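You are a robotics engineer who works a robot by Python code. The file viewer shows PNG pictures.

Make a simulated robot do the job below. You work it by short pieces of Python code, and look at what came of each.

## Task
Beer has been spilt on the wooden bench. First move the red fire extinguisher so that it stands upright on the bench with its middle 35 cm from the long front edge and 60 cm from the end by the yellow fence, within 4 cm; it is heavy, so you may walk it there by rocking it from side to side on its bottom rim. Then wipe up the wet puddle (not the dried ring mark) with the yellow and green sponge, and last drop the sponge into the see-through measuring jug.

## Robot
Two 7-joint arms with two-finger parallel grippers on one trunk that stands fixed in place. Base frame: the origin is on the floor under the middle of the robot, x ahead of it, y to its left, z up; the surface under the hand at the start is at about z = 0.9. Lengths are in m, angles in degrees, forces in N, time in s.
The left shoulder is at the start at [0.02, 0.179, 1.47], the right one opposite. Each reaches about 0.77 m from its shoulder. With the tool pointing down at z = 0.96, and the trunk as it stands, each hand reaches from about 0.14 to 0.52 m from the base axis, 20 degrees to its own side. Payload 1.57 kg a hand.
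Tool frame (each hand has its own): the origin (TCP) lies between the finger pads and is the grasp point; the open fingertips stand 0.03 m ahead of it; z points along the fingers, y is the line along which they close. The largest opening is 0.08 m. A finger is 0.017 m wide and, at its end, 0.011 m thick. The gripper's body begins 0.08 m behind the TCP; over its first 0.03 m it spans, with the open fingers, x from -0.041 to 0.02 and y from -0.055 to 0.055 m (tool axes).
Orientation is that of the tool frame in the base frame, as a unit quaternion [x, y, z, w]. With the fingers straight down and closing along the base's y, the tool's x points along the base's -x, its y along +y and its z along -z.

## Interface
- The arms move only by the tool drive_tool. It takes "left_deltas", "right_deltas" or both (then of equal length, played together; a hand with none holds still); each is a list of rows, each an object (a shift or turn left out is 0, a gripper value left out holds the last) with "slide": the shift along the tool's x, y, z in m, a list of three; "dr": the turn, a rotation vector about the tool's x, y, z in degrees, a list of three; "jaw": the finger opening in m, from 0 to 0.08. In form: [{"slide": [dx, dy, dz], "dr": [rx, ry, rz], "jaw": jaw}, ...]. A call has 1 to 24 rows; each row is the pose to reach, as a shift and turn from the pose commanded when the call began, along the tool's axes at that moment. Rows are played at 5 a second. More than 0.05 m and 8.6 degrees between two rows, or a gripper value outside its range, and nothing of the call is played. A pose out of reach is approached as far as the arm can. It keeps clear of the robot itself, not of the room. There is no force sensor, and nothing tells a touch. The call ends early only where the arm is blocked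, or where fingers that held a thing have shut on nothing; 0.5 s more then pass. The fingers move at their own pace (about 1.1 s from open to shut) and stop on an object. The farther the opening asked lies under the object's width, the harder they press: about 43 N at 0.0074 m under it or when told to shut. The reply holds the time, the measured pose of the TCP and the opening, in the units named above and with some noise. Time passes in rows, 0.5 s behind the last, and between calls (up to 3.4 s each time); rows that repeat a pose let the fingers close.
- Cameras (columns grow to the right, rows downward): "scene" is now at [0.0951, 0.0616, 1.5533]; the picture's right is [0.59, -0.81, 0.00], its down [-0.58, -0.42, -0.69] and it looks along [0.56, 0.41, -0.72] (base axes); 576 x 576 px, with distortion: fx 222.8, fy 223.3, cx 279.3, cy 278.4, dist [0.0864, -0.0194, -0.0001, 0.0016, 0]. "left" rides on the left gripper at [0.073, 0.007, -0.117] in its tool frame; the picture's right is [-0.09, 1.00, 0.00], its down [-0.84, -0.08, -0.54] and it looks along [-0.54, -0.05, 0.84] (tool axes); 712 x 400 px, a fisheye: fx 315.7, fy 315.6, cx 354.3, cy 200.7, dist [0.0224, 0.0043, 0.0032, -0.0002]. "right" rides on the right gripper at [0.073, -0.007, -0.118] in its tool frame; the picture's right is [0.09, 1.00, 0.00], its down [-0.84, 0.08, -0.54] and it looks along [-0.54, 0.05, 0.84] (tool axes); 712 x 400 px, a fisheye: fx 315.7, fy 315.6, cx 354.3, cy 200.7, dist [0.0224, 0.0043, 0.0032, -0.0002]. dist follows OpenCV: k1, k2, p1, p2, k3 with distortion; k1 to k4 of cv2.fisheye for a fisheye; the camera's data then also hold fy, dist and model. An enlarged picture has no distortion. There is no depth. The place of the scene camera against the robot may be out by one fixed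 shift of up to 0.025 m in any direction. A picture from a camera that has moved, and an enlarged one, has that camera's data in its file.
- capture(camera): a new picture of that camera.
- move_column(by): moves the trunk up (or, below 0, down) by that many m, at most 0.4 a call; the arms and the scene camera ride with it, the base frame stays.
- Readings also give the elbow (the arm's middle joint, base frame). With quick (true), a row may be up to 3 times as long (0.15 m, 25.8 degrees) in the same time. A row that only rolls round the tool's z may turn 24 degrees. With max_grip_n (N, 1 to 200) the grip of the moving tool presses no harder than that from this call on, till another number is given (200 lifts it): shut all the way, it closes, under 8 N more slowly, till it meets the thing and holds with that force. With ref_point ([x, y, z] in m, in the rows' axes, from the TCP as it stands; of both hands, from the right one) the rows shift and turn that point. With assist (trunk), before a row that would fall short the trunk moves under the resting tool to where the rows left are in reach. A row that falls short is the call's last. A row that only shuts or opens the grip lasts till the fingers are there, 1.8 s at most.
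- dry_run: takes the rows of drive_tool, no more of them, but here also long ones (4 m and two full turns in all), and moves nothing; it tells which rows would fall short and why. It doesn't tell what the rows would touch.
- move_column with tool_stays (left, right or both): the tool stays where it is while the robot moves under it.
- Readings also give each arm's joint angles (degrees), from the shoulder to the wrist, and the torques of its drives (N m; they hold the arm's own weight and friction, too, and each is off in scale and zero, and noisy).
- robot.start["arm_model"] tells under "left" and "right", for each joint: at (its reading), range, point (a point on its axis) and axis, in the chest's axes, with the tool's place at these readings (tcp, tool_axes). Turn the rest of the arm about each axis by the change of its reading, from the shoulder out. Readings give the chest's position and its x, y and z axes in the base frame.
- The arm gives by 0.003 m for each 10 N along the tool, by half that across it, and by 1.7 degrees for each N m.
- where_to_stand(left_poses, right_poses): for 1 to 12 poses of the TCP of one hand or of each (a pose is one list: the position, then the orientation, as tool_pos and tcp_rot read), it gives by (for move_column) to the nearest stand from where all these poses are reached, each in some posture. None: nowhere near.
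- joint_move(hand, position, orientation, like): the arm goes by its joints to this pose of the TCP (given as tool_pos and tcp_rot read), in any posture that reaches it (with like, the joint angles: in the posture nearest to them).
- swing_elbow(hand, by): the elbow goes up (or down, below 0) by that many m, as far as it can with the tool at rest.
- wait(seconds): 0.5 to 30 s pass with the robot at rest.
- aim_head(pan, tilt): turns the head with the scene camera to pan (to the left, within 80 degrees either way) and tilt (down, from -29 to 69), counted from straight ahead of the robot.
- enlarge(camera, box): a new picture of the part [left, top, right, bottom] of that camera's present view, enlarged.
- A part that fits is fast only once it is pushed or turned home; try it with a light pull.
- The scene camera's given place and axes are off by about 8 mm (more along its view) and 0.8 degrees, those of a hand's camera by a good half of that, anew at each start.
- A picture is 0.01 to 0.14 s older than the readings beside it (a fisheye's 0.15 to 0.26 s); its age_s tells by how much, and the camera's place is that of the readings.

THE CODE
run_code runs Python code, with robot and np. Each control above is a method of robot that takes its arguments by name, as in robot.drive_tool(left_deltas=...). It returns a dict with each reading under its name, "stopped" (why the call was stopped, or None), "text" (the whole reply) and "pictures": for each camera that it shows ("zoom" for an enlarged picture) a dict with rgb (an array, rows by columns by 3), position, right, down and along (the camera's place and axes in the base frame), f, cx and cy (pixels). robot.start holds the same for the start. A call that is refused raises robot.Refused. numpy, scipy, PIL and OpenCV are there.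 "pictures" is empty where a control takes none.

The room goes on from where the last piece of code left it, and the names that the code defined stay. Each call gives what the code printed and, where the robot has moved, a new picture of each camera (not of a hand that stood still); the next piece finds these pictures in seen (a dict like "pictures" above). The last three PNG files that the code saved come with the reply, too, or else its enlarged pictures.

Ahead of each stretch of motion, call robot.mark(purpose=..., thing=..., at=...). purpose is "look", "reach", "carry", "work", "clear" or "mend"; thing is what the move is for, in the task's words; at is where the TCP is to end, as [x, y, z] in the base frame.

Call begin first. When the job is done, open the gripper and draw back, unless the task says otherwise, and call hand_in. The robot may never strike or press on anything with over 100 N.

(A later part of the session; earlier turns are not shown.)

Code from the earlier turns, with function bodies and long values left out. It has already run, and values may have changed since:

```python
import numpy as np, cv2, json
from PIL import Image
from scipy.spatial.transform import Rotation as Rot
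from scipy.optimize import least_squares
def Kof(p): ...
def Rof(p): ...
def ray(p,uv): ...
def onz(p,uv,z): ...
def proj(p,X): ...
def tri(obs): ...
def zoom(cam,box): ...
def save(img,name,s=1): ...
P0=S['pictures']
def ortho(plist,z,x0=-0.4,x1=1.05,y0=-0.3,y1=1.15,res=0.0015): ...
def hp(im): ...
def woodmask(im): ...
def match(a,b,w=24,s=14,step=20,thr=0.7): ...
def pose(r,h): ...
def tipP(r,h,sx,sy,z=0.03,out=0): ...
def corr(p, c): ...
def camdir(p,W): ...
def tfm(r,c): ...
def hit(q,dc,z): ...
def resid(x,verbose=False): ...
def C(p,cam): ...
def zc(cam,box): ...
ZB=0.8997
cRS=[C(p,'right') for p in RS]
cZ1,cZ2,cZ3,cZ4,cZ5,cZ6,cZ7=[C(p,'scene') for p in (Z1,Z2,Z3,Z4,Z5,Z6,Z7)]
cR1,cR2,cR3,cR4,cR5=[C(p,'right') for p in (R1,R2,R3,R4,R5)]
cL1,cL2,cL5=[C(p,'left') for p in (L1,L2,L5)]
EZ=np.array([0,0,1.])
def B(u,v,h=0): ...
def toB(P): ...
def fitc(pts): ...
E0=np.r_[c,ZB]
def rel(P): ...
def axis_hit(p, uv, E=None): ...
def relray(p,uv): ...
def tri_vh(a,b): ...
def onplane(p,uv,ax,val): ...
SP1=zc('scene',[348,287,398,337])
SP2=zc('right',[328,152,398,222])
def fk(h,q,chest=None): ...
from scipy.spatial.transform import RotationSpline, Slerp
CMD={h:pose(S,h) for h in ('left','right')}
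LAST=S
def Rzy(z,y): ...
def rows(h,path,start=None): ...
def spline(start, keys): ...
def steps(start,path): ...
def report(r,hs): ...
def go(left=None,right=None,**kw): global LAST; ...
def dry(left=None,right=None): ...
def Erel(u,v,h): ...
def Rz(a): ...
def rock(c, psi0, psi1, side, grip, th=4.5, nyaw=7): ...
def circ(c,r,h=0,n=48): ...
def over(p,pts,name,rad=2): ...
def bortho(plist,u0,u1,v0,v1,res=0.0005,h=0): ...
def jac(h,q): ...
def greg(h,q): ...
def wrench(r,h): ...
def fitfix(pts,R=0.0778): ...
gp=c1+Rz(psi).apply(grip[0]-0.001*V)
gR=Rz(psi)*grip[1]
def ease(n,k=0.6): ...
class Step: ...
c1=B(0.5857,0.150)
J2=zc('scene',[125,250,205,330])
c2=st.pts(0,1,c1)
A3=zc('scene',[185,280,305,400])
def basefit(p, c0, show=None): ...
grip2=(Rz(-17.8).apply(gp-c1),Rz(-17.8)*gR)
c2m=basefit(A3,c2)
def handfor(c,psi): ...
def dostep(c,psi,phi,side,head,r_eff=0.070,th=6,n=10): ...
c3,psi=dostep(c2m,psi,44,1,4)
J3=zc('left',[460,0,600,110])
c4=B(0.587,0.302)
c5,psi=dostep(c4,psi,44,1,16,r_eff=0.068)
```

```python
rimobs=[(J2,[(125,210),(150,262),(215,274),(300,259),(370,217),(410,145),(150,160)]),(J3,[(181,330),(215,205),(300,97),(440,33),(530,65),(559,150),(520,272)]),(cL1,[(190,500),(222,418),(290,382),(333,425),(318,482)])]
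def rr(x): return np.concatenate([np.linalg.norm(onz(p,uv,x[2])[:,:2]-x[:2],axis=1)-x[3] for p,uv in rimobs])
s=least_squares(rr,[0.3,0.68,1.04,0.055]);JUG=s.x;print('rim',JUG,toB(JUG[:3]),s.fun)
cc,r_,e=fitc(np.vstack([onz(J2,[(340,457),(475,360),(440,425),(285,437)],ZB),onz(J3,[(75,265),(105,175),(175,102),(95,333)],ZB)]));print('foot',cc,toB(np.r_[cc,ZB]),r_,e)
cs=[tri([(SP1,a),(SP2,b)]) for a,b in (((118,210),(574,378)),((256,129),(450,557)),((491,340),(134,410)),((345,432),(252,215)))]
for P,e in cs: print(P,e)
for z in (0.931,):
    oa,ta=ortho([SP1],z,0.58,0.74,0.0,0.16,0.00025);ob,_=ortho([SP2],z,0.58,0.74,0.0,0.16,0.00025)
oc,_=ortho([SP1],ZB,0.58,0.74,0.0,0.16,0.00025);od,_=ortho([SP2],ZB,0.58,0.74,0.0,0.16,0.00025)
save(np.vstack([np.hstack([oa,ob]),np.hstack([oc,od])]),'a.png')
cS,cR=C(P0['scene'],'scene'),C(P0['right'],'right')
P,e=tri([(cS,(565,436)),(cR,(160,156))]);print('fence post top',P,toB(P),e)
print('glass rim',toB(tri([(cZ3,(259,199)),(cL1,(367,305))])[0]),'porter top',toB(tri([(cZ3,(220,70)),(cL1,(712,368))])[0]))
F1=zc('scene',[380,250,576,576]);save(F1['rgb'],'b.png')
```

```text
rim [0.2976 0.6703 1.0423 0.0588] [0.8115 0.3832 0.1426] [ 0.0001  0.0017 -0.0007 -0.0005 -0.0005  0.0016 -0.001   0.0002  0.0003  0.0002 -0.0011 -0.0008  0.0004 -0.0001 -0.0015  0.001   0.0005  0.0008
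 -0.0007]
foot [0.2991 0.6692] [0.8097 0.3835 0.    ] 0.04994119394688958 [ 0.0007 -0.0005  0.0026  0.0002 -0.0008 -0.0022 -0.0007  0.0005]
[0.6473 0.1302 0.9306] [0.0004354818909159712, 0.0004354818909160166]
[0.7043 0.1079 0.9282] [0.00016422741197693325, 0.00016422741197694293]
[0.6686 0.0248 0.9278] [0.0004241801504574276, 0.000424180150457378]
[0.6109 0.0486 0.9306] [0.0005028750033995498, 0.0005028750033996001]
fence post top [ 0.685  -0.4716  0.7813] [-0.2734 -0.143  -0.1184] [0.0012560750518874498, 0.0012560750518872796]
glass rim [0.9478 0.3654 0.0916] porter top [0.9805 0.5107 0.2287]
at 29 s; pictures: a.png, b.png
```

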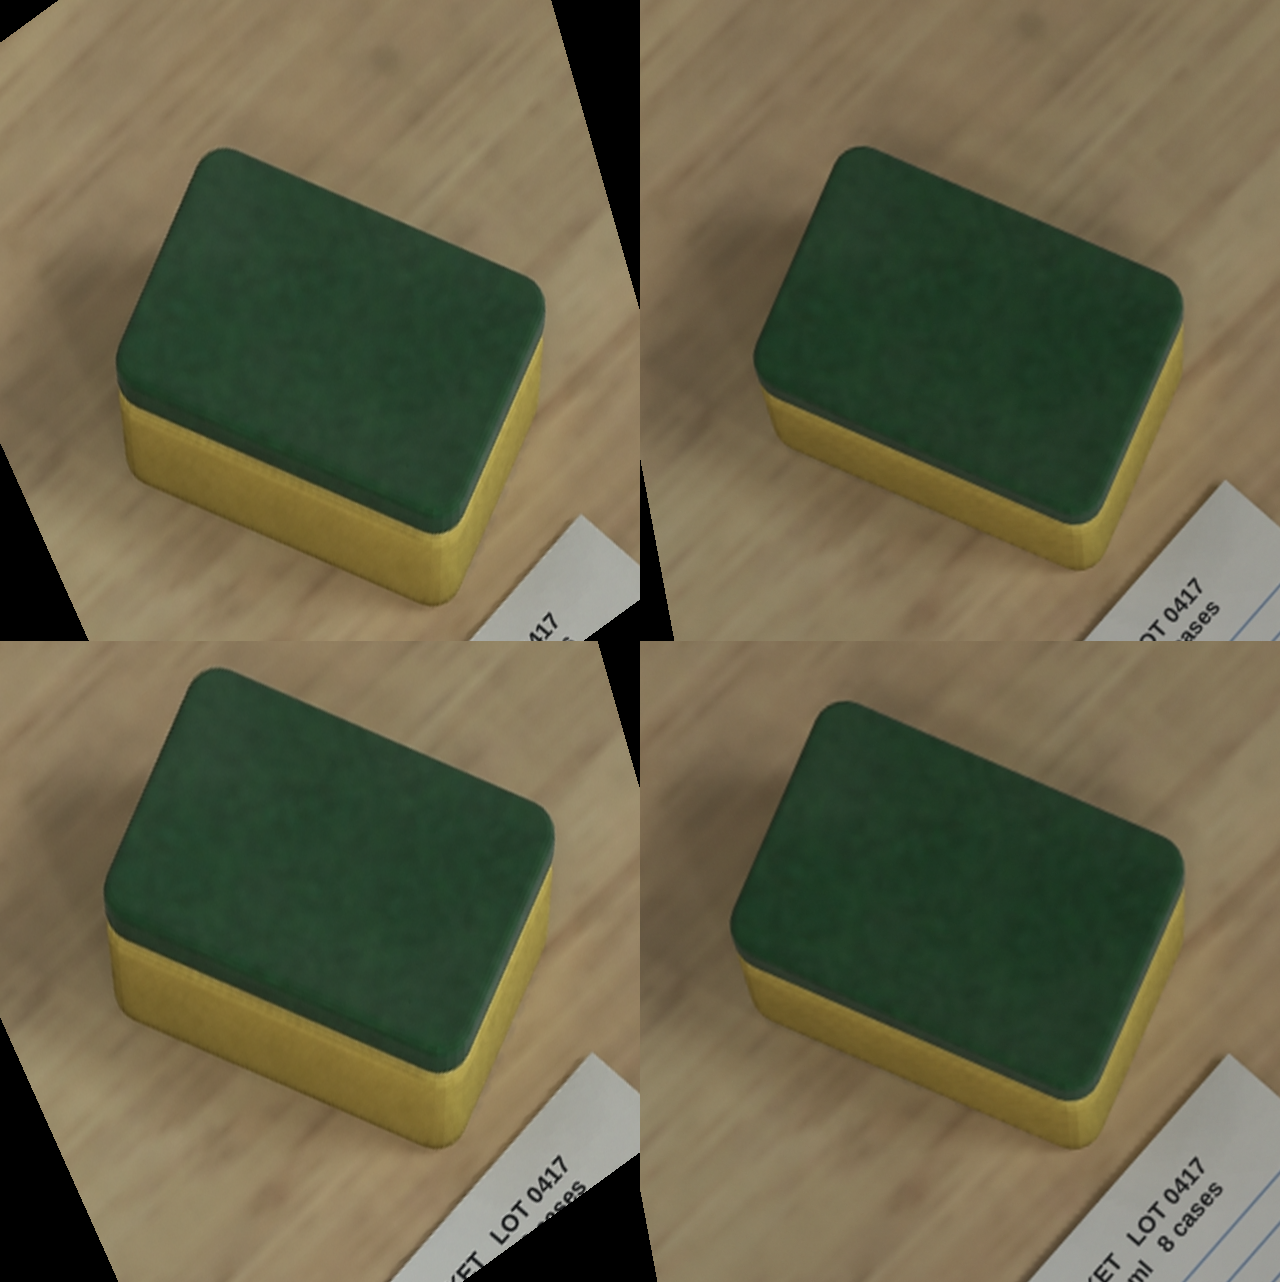

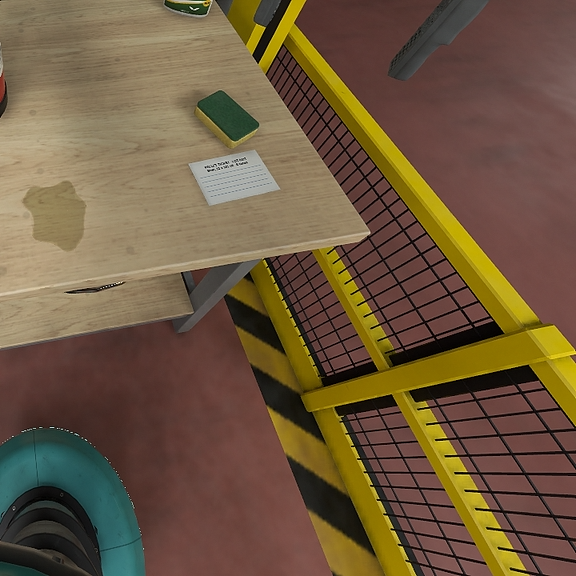

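```python
SC=np.array([0.6567,0.0777,ZB]);SAZ=66.6
def azv(a): return np.array([np.cos(np.radians(a)),np.sin(np.radians(a)),0])
def Rtool(az,g,camup):
    # tool leaning g degrees from straight down toward az; camup: hand camera on the upper side
    z=azv(az)*np.sin(np.radians(g))-EZ*np.cos(np.radians(g));return Rzy(z,azv(az+(-90 if camup else 90)))
GAM=56
RS_=Rtool(SAZ-5,GAM,True);zt=RS_.apply([0,0,1]);tip=SC-0.005*azv(SAZ)+EZ*0.0135;PS=tip-0.03*zt
PS=PS-((PS+0.017*zt-SC)@azv(SAZ-90))*azv(SAZ-90)
print(PS,RS_.as_matrix(),'wrist dist',np.linalg.norm(PS-0.2085*zt-[0.021,-0.179,1.09]))
HOV=PS-0.04*zt+0.035*EZ
def pq(p,R): return [float(v) for v in np.r_[p,R.as_quat()]]
RW=Rtool(52,GAM,True)
rp=[pq(PS,RS_),pq(HOV,RS_),pq(B(0.38,0.05,0.03),RW),pq(B(0.56,0.05,0.03),RW),pq(B(0.56,0.10,0.03),RW),pq(np.array([0.35,0.15,1.03]),Rtool(72,90,True))]
lp=[pq(np.array([0.364,0.2,1.065]),Rtool(72,-22,False)),pq(np.array([0.29,0.657,1.07]),Rtool(60,34,False)),pq(np.array([0.29,0.657,1.16]),Rtool(60,34,False))]
print(robot.where_to_stand(right_poses=rp)['text'])
print(robot.where_to_stand(right_poses=rp,left_poses=lp)['text'])
DZ=0.38
WAITP=B(0.69,0.12,0.535);WAITR=Rtool(62,4,False)
dry(left=[[WAITP,WAITR]])
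dry(right=[[HOV+EZ*DZ,RS_],[PS+EZ*DZ,RS_],[HOV+EZ*DZ,RS_],[B(0.38,0.05,0.03+DZ),RW],[B(0.56,0.05,0.03+DZ),RW],[np.array([0.35,0.15,1.03+DZ]),Rtool(72,90,True)]])
print(np.degrees((RS_*CMD['right'][1].inv()).magnitude()))
```

```text
[0.6437 0.0509 0.93  ] [[ 0.266   0.8796  0.3943]
 [ 0.4919 -0.4756  0.7293]
 [ 0.829  -0.     -0.5592]] wrist dist 0.5478292809697586
by: None
by: None
every row is in reach
every row is in reach
126.30870288369766
at 29 s; pictures: scene
```

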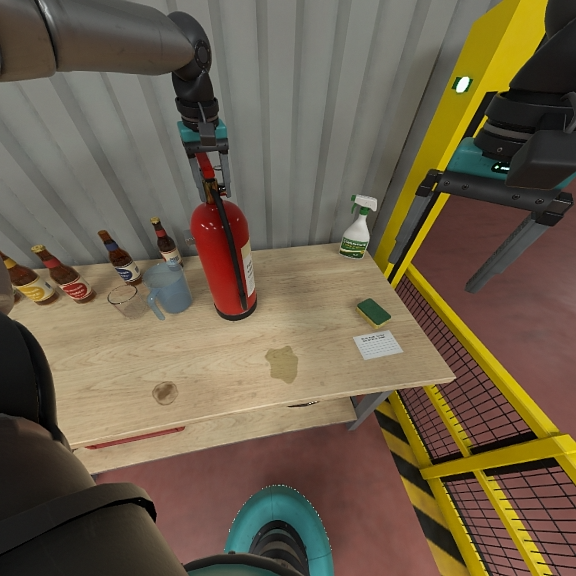

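```python
for p in rp: print('R',np.round(p[:3],3),robot.where_to_stand(right_poses=[p])['text'])
for p in lp: print('L',np.round(p[:3],3),robot.where_to_stand(left_poses=[p])['text'])
dry(left=[[WAITP,WAITR]]+[[np.array(p[:3])+EZ*DZ,Rot.from_quat(p[3:])] for p in (lp[0],lp[2],lp[1])])
for g,d in ((56,8),(60,5),(60,8),(62,10),(65,12)):
    R_=Rtool(SAZ-d,g,True);z_=R_.apply([0,0,1]);P_=tip-0.03*z_
    print(g,d,np.linalg.norm(P_-0.2085*z_-[0.021,-0.179,1.08]),robot.where_to_stand(right_poses=[pq(P_,R_)])['text'])
for ex in (0.004,0.008,0.012): dry(right=[[HOV+EZ*DZ,RS_],[PS+EZ*DZ+[ex,0,0],RS_]])
```

```text
R [0.644 0.051 0.93 ] by: None
R [0.628 0.022 0.987] by: -0.3
R [0.363 0.129 0.93 ] by: -0.1
R [0.237 0.257 0.93 ] by: -0.1
R [0.273 0.292 0.93 ] by: -0.2
R [0.35 0.15 1.03] by: -0.1
L [0.364 0.2   1.065] by: 0.0
L [0.29  0.657 1.07 ] by: -0.1
L [0.29  0.657 1.16 ] by: 0.0
every row is in reach
56 8 0.5382410471815458 by: None
60 5 0.5421755304302539 by: None
60 8 0.5336582381221652 by: -0.4
62 10 0.5262490481355745 by: -0.4
65 12 0.5183556423316674 by: -0.4
every row is in reach
every row is in reach
every row is in reach
at 29 s; pictures: scene
```

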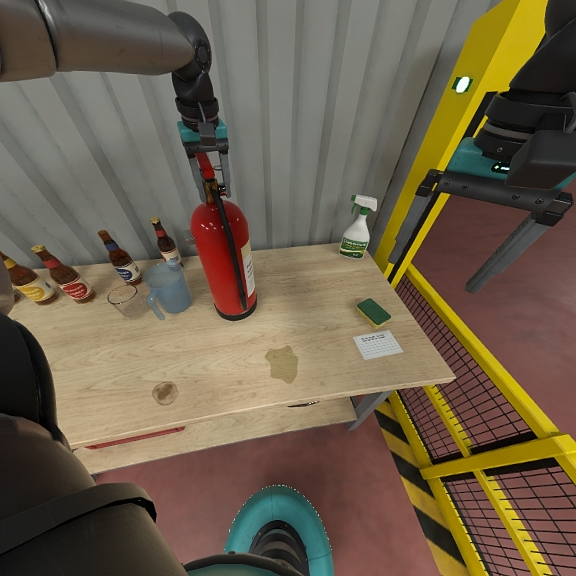

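```python
p0,R0=CMD['left'];bk=-azv(44.6+psi);p1=p0+0.002*bk
robot.mark(purpose='clear',thing='red fire extinguisher',at=[float(v) for v in WAITP])
pth=[[p1,R0,None],[p1,R0,0.08]]+spline((p1,R0),[(4,p1+0.035*bk+0.04*EZ,R0),(12,WAITP,WAITR)])
print(steps(CMD['left'],pth))
r=go(left=pth)
A3=zc('scene',[180,245,290,355]);cE=basefit(A3,c5);over(A3,circ(B(0.6,0.35),0.0778),'a.png',1)
B1=zc('right',[490,20,690,220]);basefit(B1,c5);over(B1,circ(B(0.6,0.35),0.0778),'b.png',1)
PU0=zc('scene',[240,320,330,410]);im,tp=bortho([PU0],0.36,0.58,-0.01,0.21,0.00025);save(im,'c.png')
```

```text
(np.float64(0.04029133852302895), np.float64(0.7421457755258583))
left pos [0.1935 0.3991 1.434 ] err [-0.002   0.0002 -0.0007] rot err [-0.1 -0.2  0.1] w 0.0799 
  q [51.2, 120.3, -27.4, 123.2, 117.0, -100.3, 77.7] tq [1.17, 5.45, 4.49, -2.29, 0.11, -0.08, 0.12] elb [-0.0736, 0.4366, 1.5747]
t 33.2 chest [-0.0003, -0.0002, 1.4699] stopped None
base [0.6015 0.349  0.    ] 23 rms 0.0007
base [0.6041 0.3472 0.    ] 23 rms 0.0011
at 33 s; pictures: scene, left, a.png, b.png, c.png
```

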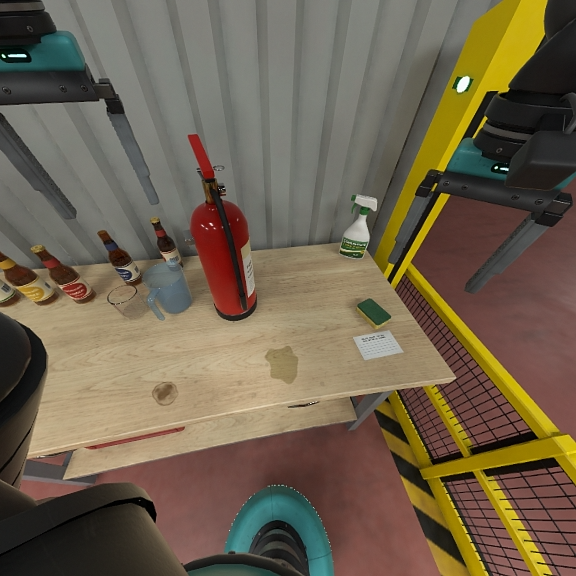

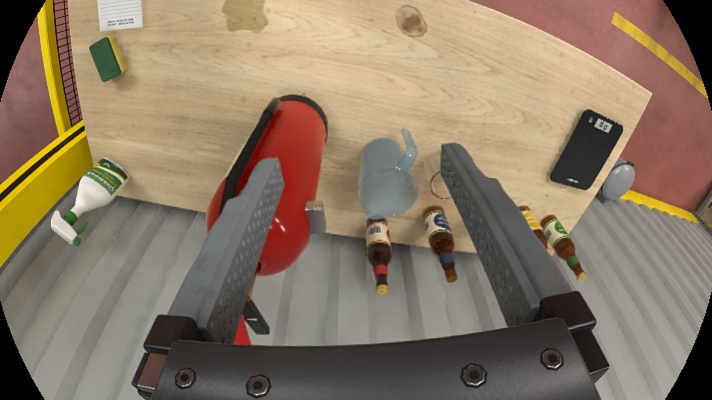

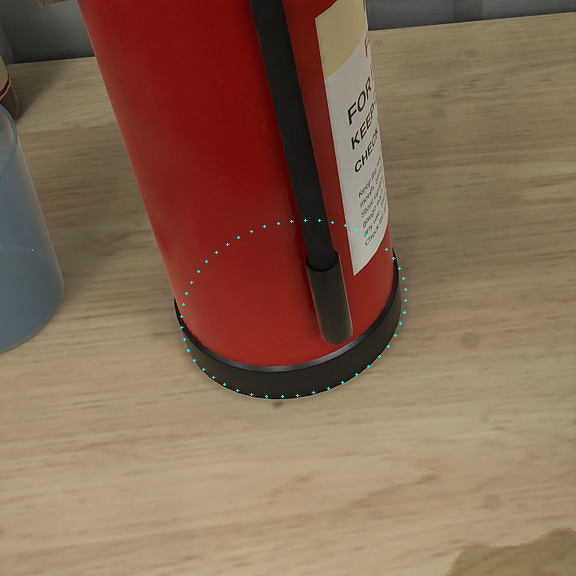

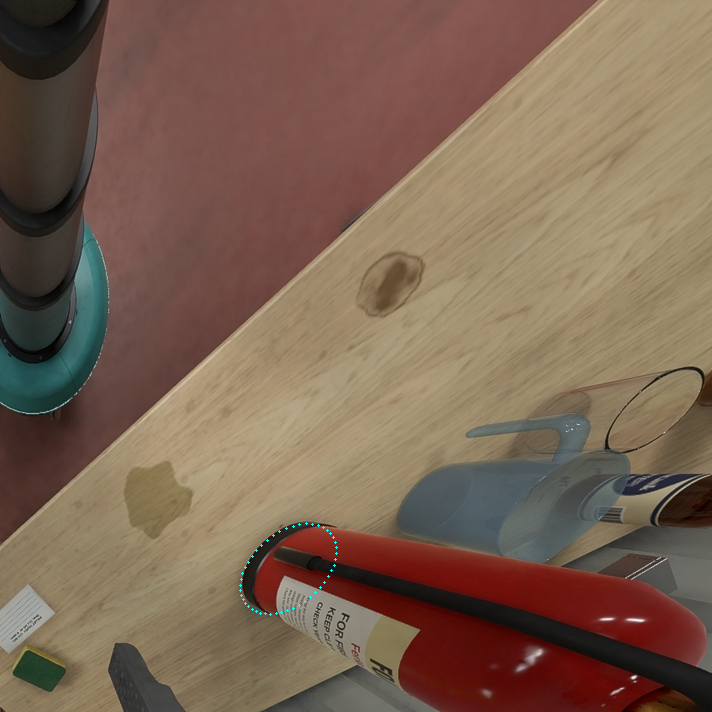

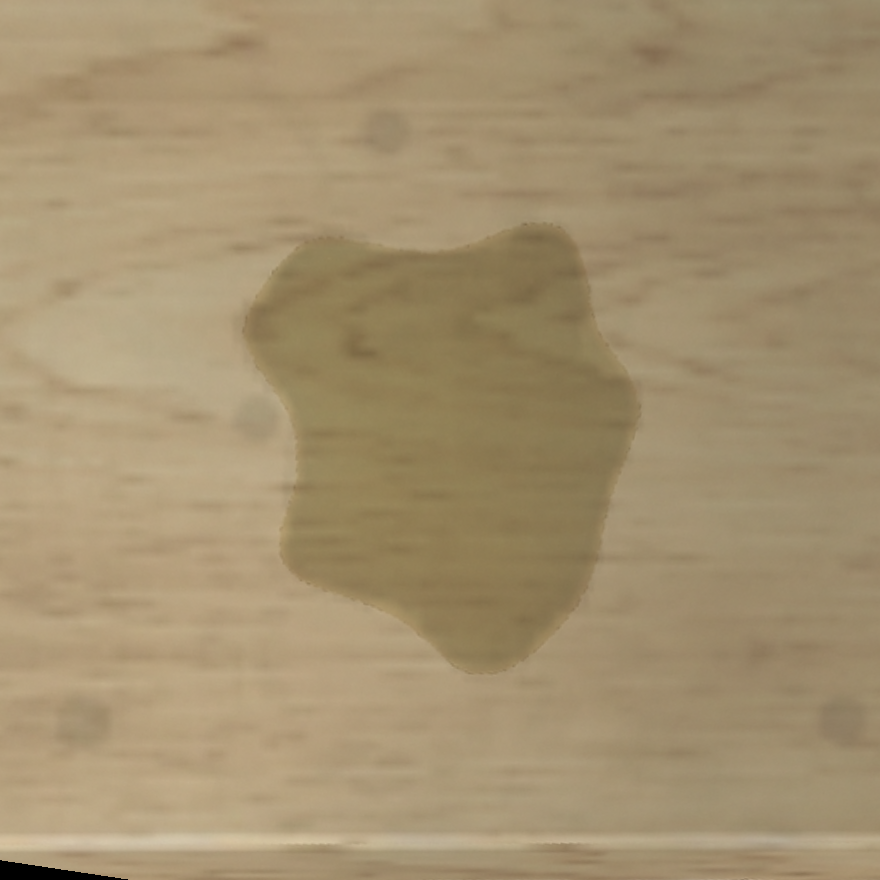

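```python
J4=zc('left',[330,115,450,235])
GAM=57
RS_=Rtool(SAZ-6,GAM,True);zt=RS_.apply([0,0,1]);tip=SC-0.005*azv(SAZ)+EZ*0.0135;PS=tip-0.03*zt
PS=PS-((PS+0.012*zt-SC)@azv(SAZ-90))*azv(SAZ-90)
HOV=PS-0.04*zt+0.03*EZ
p0,R0=CMD['right'];sl=Slerp([0,1],Rot.concatenate([R0,RS_]))
pth=[[p0+(HOV+EZ*DZ-p0)*s,sl(min(s,1)),None] for s in ease(20,0.5)];print(steps(CMD['right'],pth))
assert 'every row' in dry(right=pth)['text']
robot.mark(purpose='reach',thing='yellow and green sponge',at=[float(v) for v in PS])
r=go(right=pth)
print(r['left_tool_pos'],r['left_elbow'])
```

```text
(np.float64(0.014650686928661645), np.float64(8.169094157174616))
every row is in reach
right pos [0.626  0.0206 1.3637] err [-0.0013 -0.0007  0.0024] rot err [ 0.3  0.1 -0.2] w 0.0799 
  q [83.8, 20.6, -74.3, 55.4, -71.2, 48.3, -37.6] tq [16.08, 0.65, 6.01, 2.14, 0.31, -0.87, 0.08] elb [0.302, -0.254, 1.4477]
t 37.6 chest [0.0, 0.0, 1.4699] stopped None
[0.1938, 0.3987, 1.4339] [-0.0685, 0.4372, 1.5742]
at 38 s; pictures: scene, right, 126_zoom.png
```

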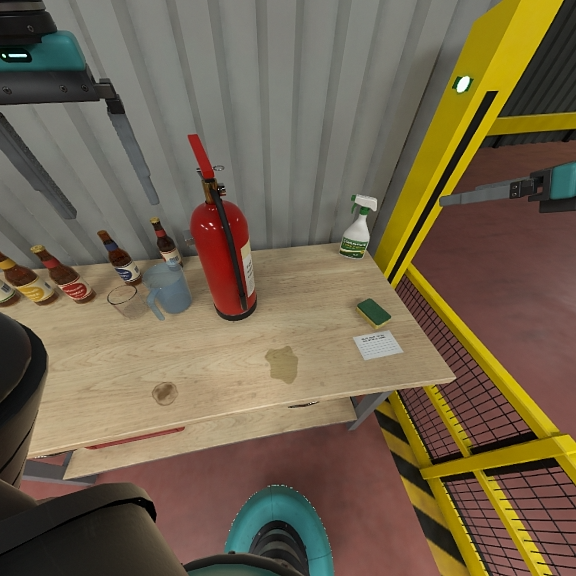

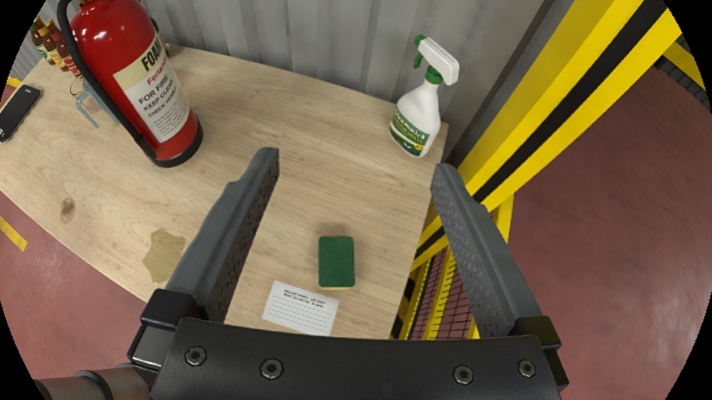

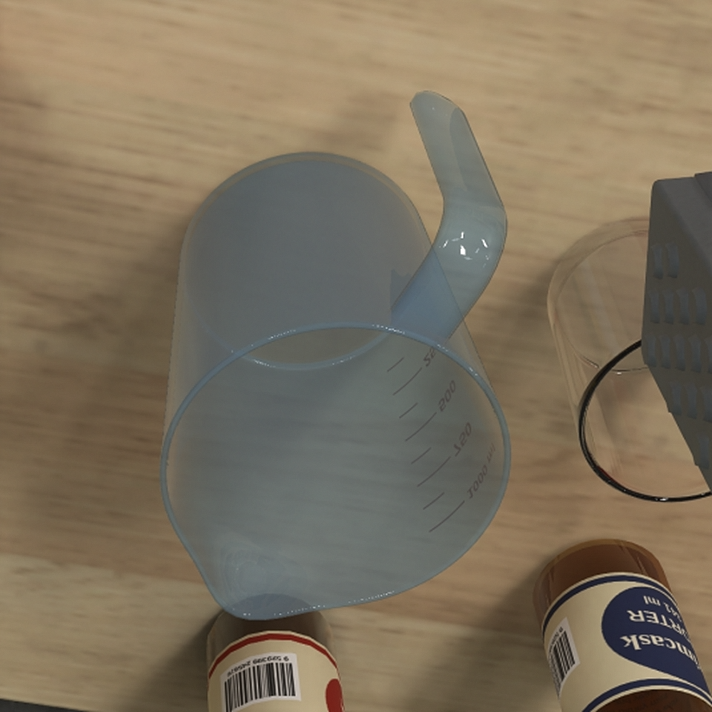

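```python
def spongepts(c=SC,az=SAZ,h=0.030):
    l,s=azv(az),azv(az-90);t=np.linspace(-0.8,0.8,7)
    return np.array([c+EZ*h+l*0.0477*a+s*0.0327*b for a,b in [(x,y) for x in t for y in (-1,1)]+[(y,x) for x in t for y in (-1,1)]])
Q0=zc('right',[285,215,385,315]);over(Q0,spongepts(),'a.png')
r=robot.move_column(by=-DZ);LAST=r
for h in CMD: CMD[h]=(CMD[h][0]-EZ*DZ,CMD[h][1])
report(r,('left','right'))
Q1=zc('right',[230,100,480,350]);over(Q1,spongepts(),'b.png')
```

```text
left pos [0.1956 0.3991 1.053 ] err [ 0.0001  0.0002 -0.0017] rot err [ 0.  -0.3 -0.1] w 0.0799 
  q [51.0, 120.0, -27.0, 123.0, 117.1, -100.6, 77.8] tq [2.04, 6.24, 4.05, -2.54, -0.08, 0.1, -0.03] elb [-0.0684, 0.4376, 1.1948]
right pos [0.6259 0.0207 0.9853] err [-0.0014 -0.0006  0.004 ] rot err [ 0.2 -0.1  0. ] w 0.0799 
  q [84.6, 20.9, -76.0, 55.7, -69.7, 47.5, -37.8] tq [15.41, 0.15, 5.91, 1.89, 0.34, -0.87, -0.06] elb [0.3016, -0.2571, 1.071]
t 42.9 chest [0.0002, 0.0008, 1.0897] stopped None
at 43 s; pictures: scene, right, left, a.png, b.png
```

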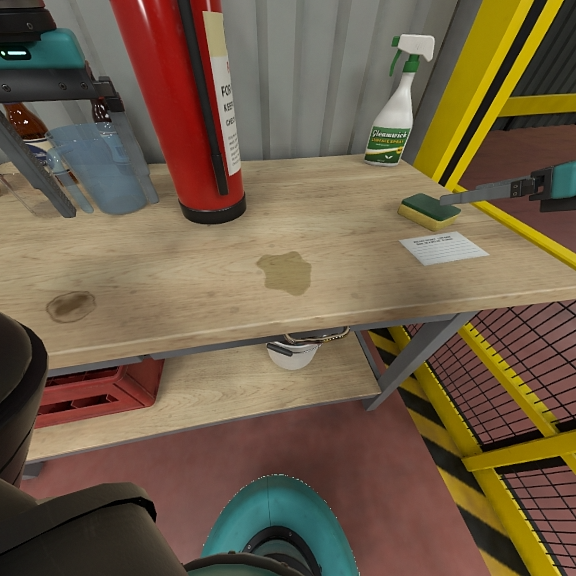

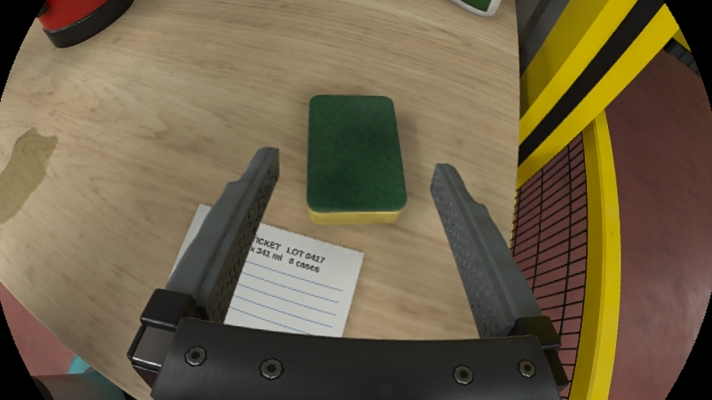

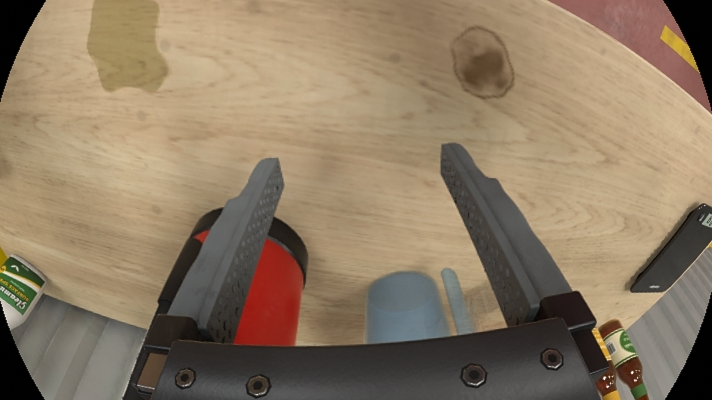

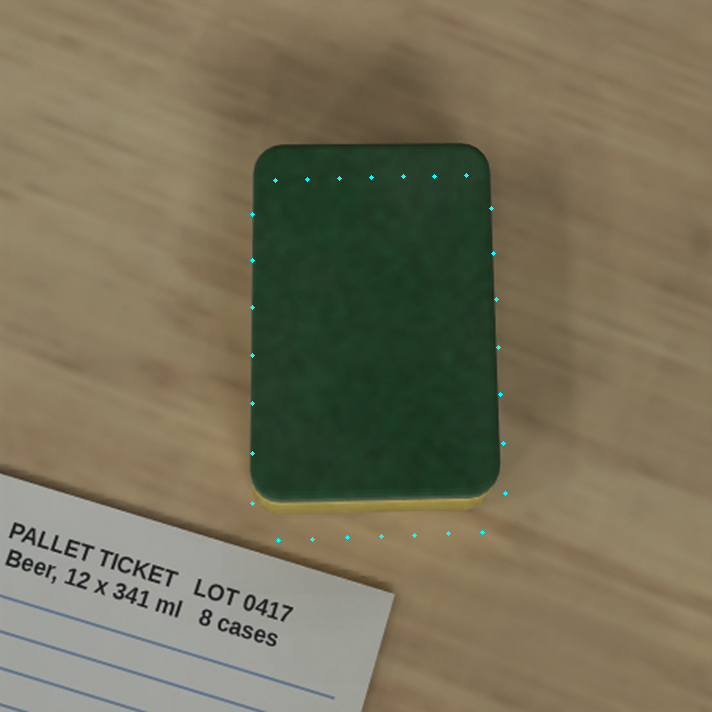

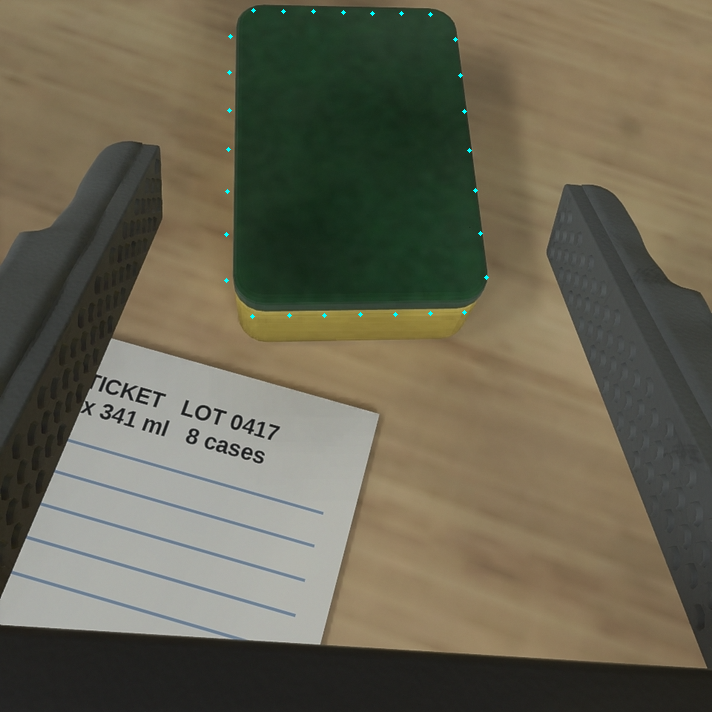

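```python
Q2=zc('scene',[390,170,490,270])
tk=onz(cR1,[(528,253),(378,380),(290,300),(441,158)],ZB)
over(Q2,np.vstack([[tipP(r,'right',a,b,out=0.001) for a in(-1,1) for b in (-1,1)],spongepts(),tk]),'a.png',1)
save(np.array(Image.open('a.png')),'a.png',1.7)
def reg(p,ref,box,res=0.0006,w=30,s=20,step=20):
    # pose of a camera from the wood grain, against reference views
    a,tb=bortho(ref,*box,res);b,_=bortho([p],*box,res);m=match(a,b,w,s,step,0.7)
    W=np.array([tb(c,r_) for r_,c in m[:,:2]]);dc=camdir(p,np.array([tb(c,r_) for r_,c in m[:,2:4]]))
    f=lambda x:np.r_[((hit(corr(p,x),dc,ZB)-W)[:,:2]/0.0005).ravel(),x[:3]/0.01,x[3:]/0.03]
    so=least_squares(f,np.zeros(6),loss='cauchy',x_scale=0.01);q=corr(p,so.x);dR=Rot.from_matrix(Rof(q)@Rof(p).T)
    print(len(m),'matches; shift',q['position']-p['position'],'rot',dR.as_rotvec(degrees=True),'mad',np.median(np.abs(so.fun))*0.0005)
    return (lambda X:q['position']+dR.apply(X-p['position'])),dR
REF=[cZ2,PU0]+cRS[:2]
Q3=zc('right',[120,0,520,300])
T_,dR=reg(Q3,[cZ2,PU0],(0.0,0.5,0.02,0.6))
print('true tcp',T_(np.array(Q3['position'])-pose(r,'right')[1].apply(CMD['right'][1].inv().apply(Q3['position']-np.array(r['right_tool_pos'])))),'cmd',CMD['right'][0],'read',r['right_tool_pos'])
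print(fk('right',r['right_joint angles'],r['chest position'])[0], zoom('right',[120,0,520,300])['position']-pose(r,'right')[1].apply([0.073,-0.007,-0.118]))
```

```text
966 matches; shift [-0.0017 -0.0022  0.0023] rot [-0.1435  0.0005 -0.0859] mad 6.938171922160619e-05
true tcp [0.6243 0.0186 0.9876] cmd [0.6273 0.0213 0.9813] read [0.6259, 0.0207, 0.9853]
[0.6262 0.0217 0.9838] [0.6263 0.0218 0.9846]
at 43 s; pictures: a.png
```

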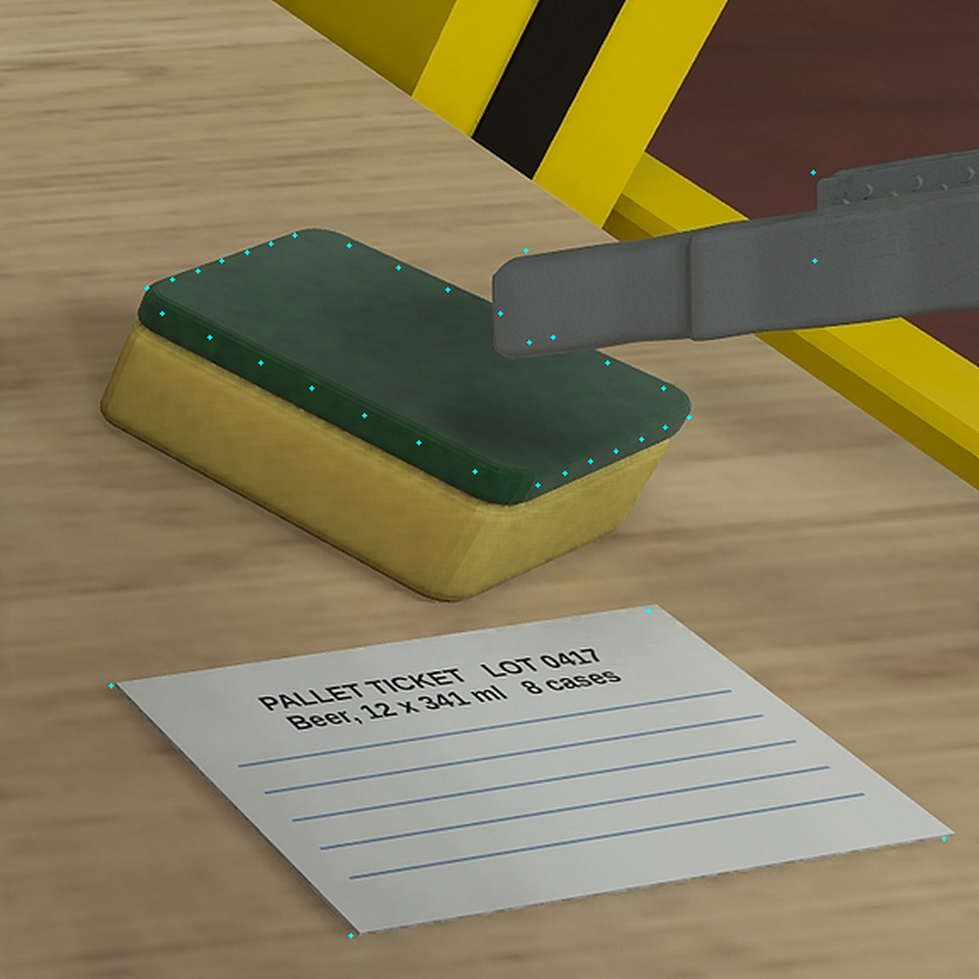

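```python
CMD['right']=(np.array([0.6252,0.0200,0.9845]),CMD['right'][1])
pth=spline(CMD['right'],[(3,PS-0.022*zt+0.008*EZ,RS_),(6,PS,RS_)])+[[PS,RS_,None],[PS,RS_,0.0]]
assert 'every row' in dry(right=pth)['text']
r=go(right=pth,max_grip_n=20);wrench(r,'right')
Q2=zc('scene',[385,170,485,270]);save(Q2['rgb'],'a.png',1.5)
Q1=zc('right',[220,60,500,340]);save(Q1['rgb'],'b.png')
```

```text
every row is in reach
right pos [0.6449 0.0498 0.9295] err [ 0.0011 -0.0008 -0.    ] rot err [ 0.1 -0.4  0. ] w 0.031 
  q [79.7, 10.8, -74.0, 40.6, -68.2, 45.6, -48.7] tq [14.1, 0.77, 4.28, 1.91, 0.21, -0.37, 0.02] elb [0.3069, -0.2073, 1.0442]
t 48.8 chest [-0.0001, 0.0008, 1.0898] stopped None
right pushes (u,v,z) [  7.2 -12.6  -2.3] torque [-2.91 -0.41 -1.88] res [ 0.16  0.05 -0.5  -0.    0.06 -0.02 -0.01]
at 49 s; pictures: scene, right, a.png, b.png
```

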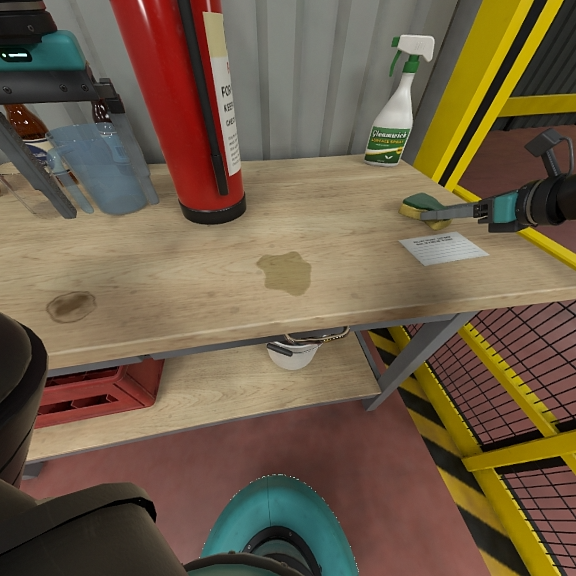

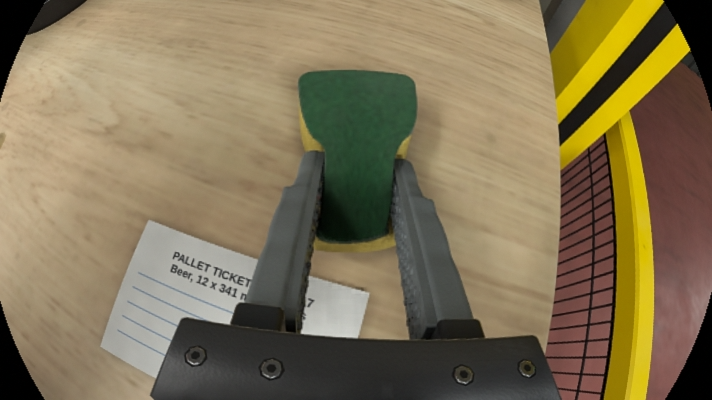

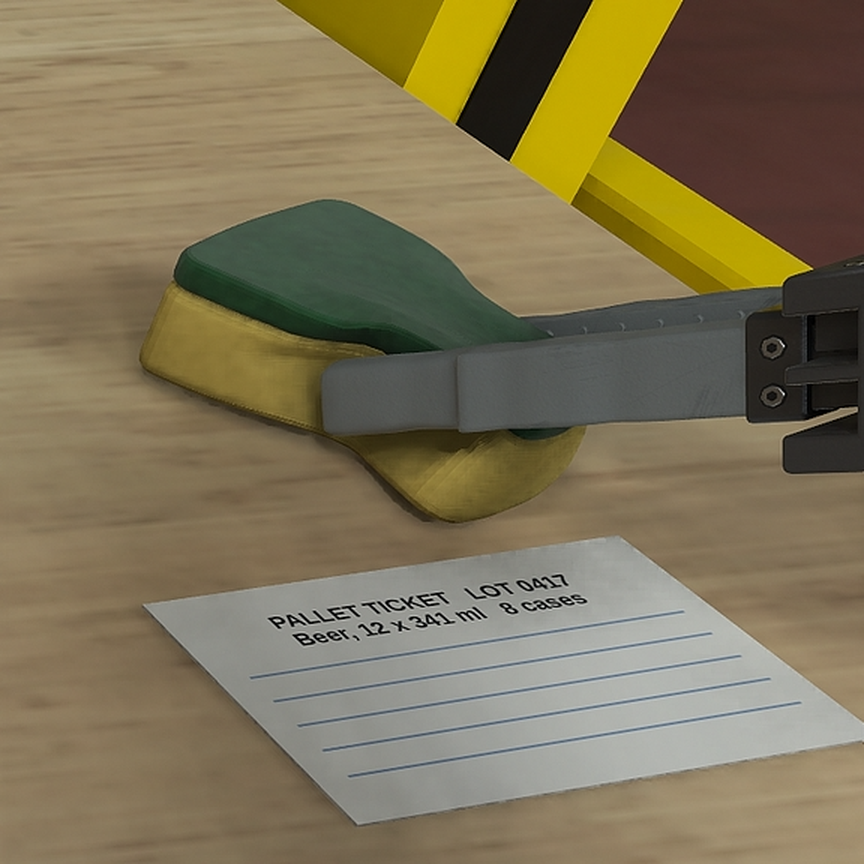

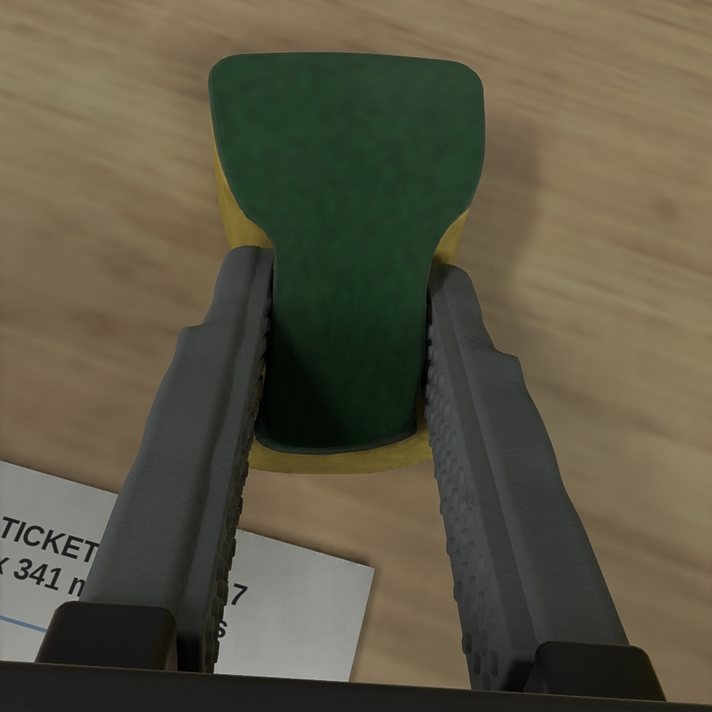

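```python
OFFS=RS_.inv().apply(SC-PS);OFFS[1]=0
def sp(u,v,h,az=50):
    R=Rtool(az,GAM,True);return B(u,v,h)-R.apply(OFFS),R
sb=toB(SC);print(sb)
end=sp(0.38,0.078,-0.002)
pth=spline(CMD['right'],[(3,*sp(sb[0]+0.015,sb[1]-0.012,0.03,60)),(10,*sp(0.35,0.09,0.025,51)),(13,*end)])
for w,j in zip(pth,(0.034,0.042)): w[2]=j
print(steps(CMD['right'],pth))
assert 'every row' in dry(right=pth)['text']
robot.mark(purpose='carry',thing='yellow and green sponge',at=[float(v) for v in end[0]])
r=go(right=pth);wrench(r,'right')
Q2=zc('scene',[250,190,430,370]);save(Q2['rgb'],'a.png',1.5)
Q1=zc('right',[220,60,500,340]);save(Q1['rgb'],'b.png')
```

```text
[0.1374 0.2226 0.    ]
(np.float64(0.04383354587584077), np.float64(1.717983408923703))
every row is in reach
right pos [0.3659 0.1261 0.9264] err [ 0.0018  0.0003 -0.0011] rot err [ 0.1 -0.4 -0.1] w 0.0438 
  q [78.0, 24.9, -89.7, 129.2, -151.8, 62.3, 65.6] tq [9.24, -1.02, 5.24, 2.23, 0.17, -0.46, 0.06] elb [0.2899, -0.2759, 1.0309]
t 51.9 chest [0.0007, -0.0002, 1.0899] stopped None
right pushes (u,v,z) [ 1.6 -2.5 -0.2] torque [-0.93  0.21  0.06] res [ 0.08  0.   -0.08 -0.   -0.   -0.    0.01]
at 52 s; pictures: scene, right, a.png, b.png
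```

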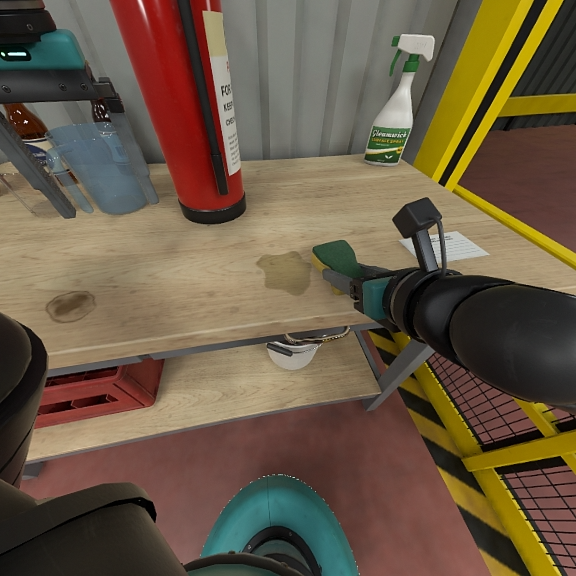

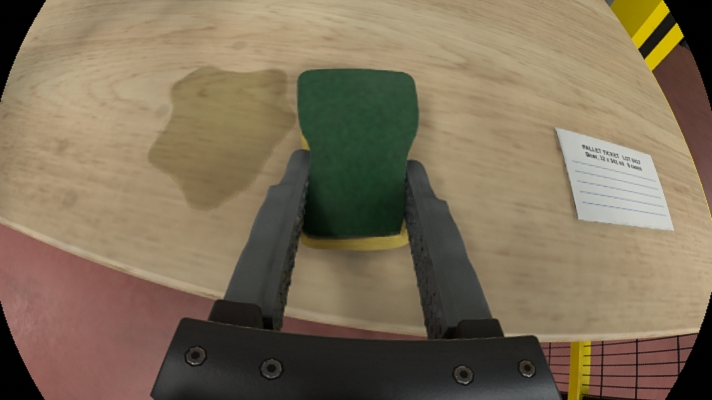

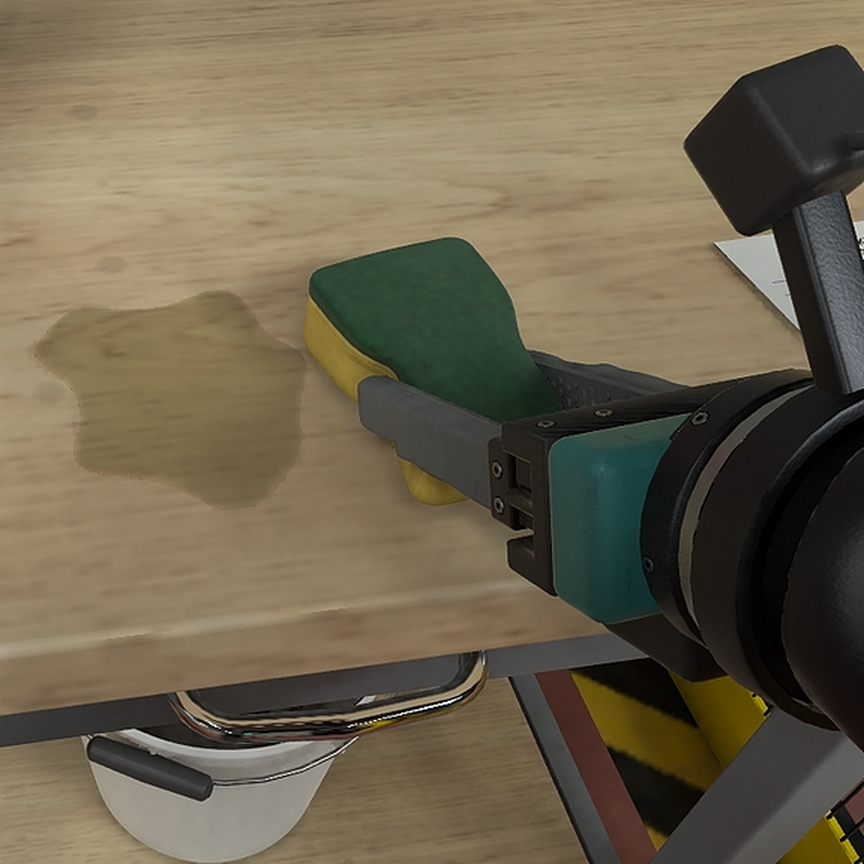

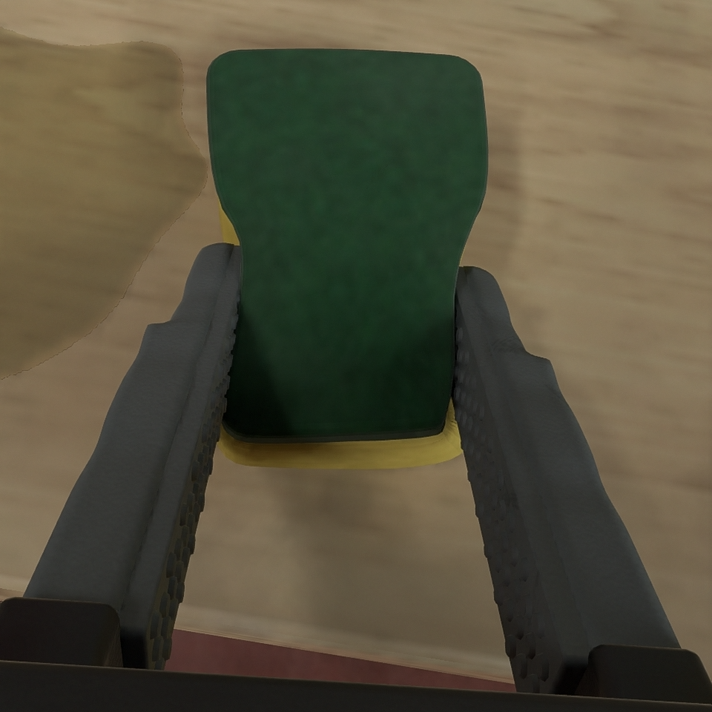

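```python
h=-0.002
keys=[(4,*sp(0.42,0.077,h)),(11,*sp(0.515,0.08,h)),(13,*sp(0.53,0.103,h)),(15,*sp(0.515,0.123,h)),(21,*sp(0.43,0.123,h)),(24,*sp(0.40,0.12,h))]
pth=spline(CMD['right'],keys);print(steps(CMD['right'],pth))
assert 'every row' in dry(right=pth)['text']
robot.mark(purpose='work',thing='wet puddle',at=[float(v) for v in pth[-1][0]])
r=go(right=pth);wrench(r,'right')
Q2=zc('scene',[210,190,390,370]);save(Q2['rgb'],'a.png',1.5)
Q1=zc('right',[120,40,460,380]);save(Q1['rgb'],'b.png')
```

```text
(np.float64(0.016622669305834083), np.float64(3.555968236953807e-15))
every row is in reach
right pos [0.3788 0.1707 0.9272] err [-0.0012  0.0011 -0.0003] rot err [ 0.4 -0.1  0.4] w 0.0439 
  q [77.0, 16.1, -88.4, 119.8, -151.0, 62.1, 63.8] tq [9.91, 1.25, 5.38, 0.77, -0.38, 0.22, -0.03] elb [0.2988, -0.2356, 1.0235]
t 57.0 chest [0.0004, -0.0002, 1.0902] stopped None
right pushes (u,v,z) [-4.4 -3.7 -2.5] torque [-1.74  0.41  0.4 ] res [ 0.06  0.   -0.06 -0.    0.   -0.    0.01]
at 57 s; pictures: scene, right, a.png, b.png
```

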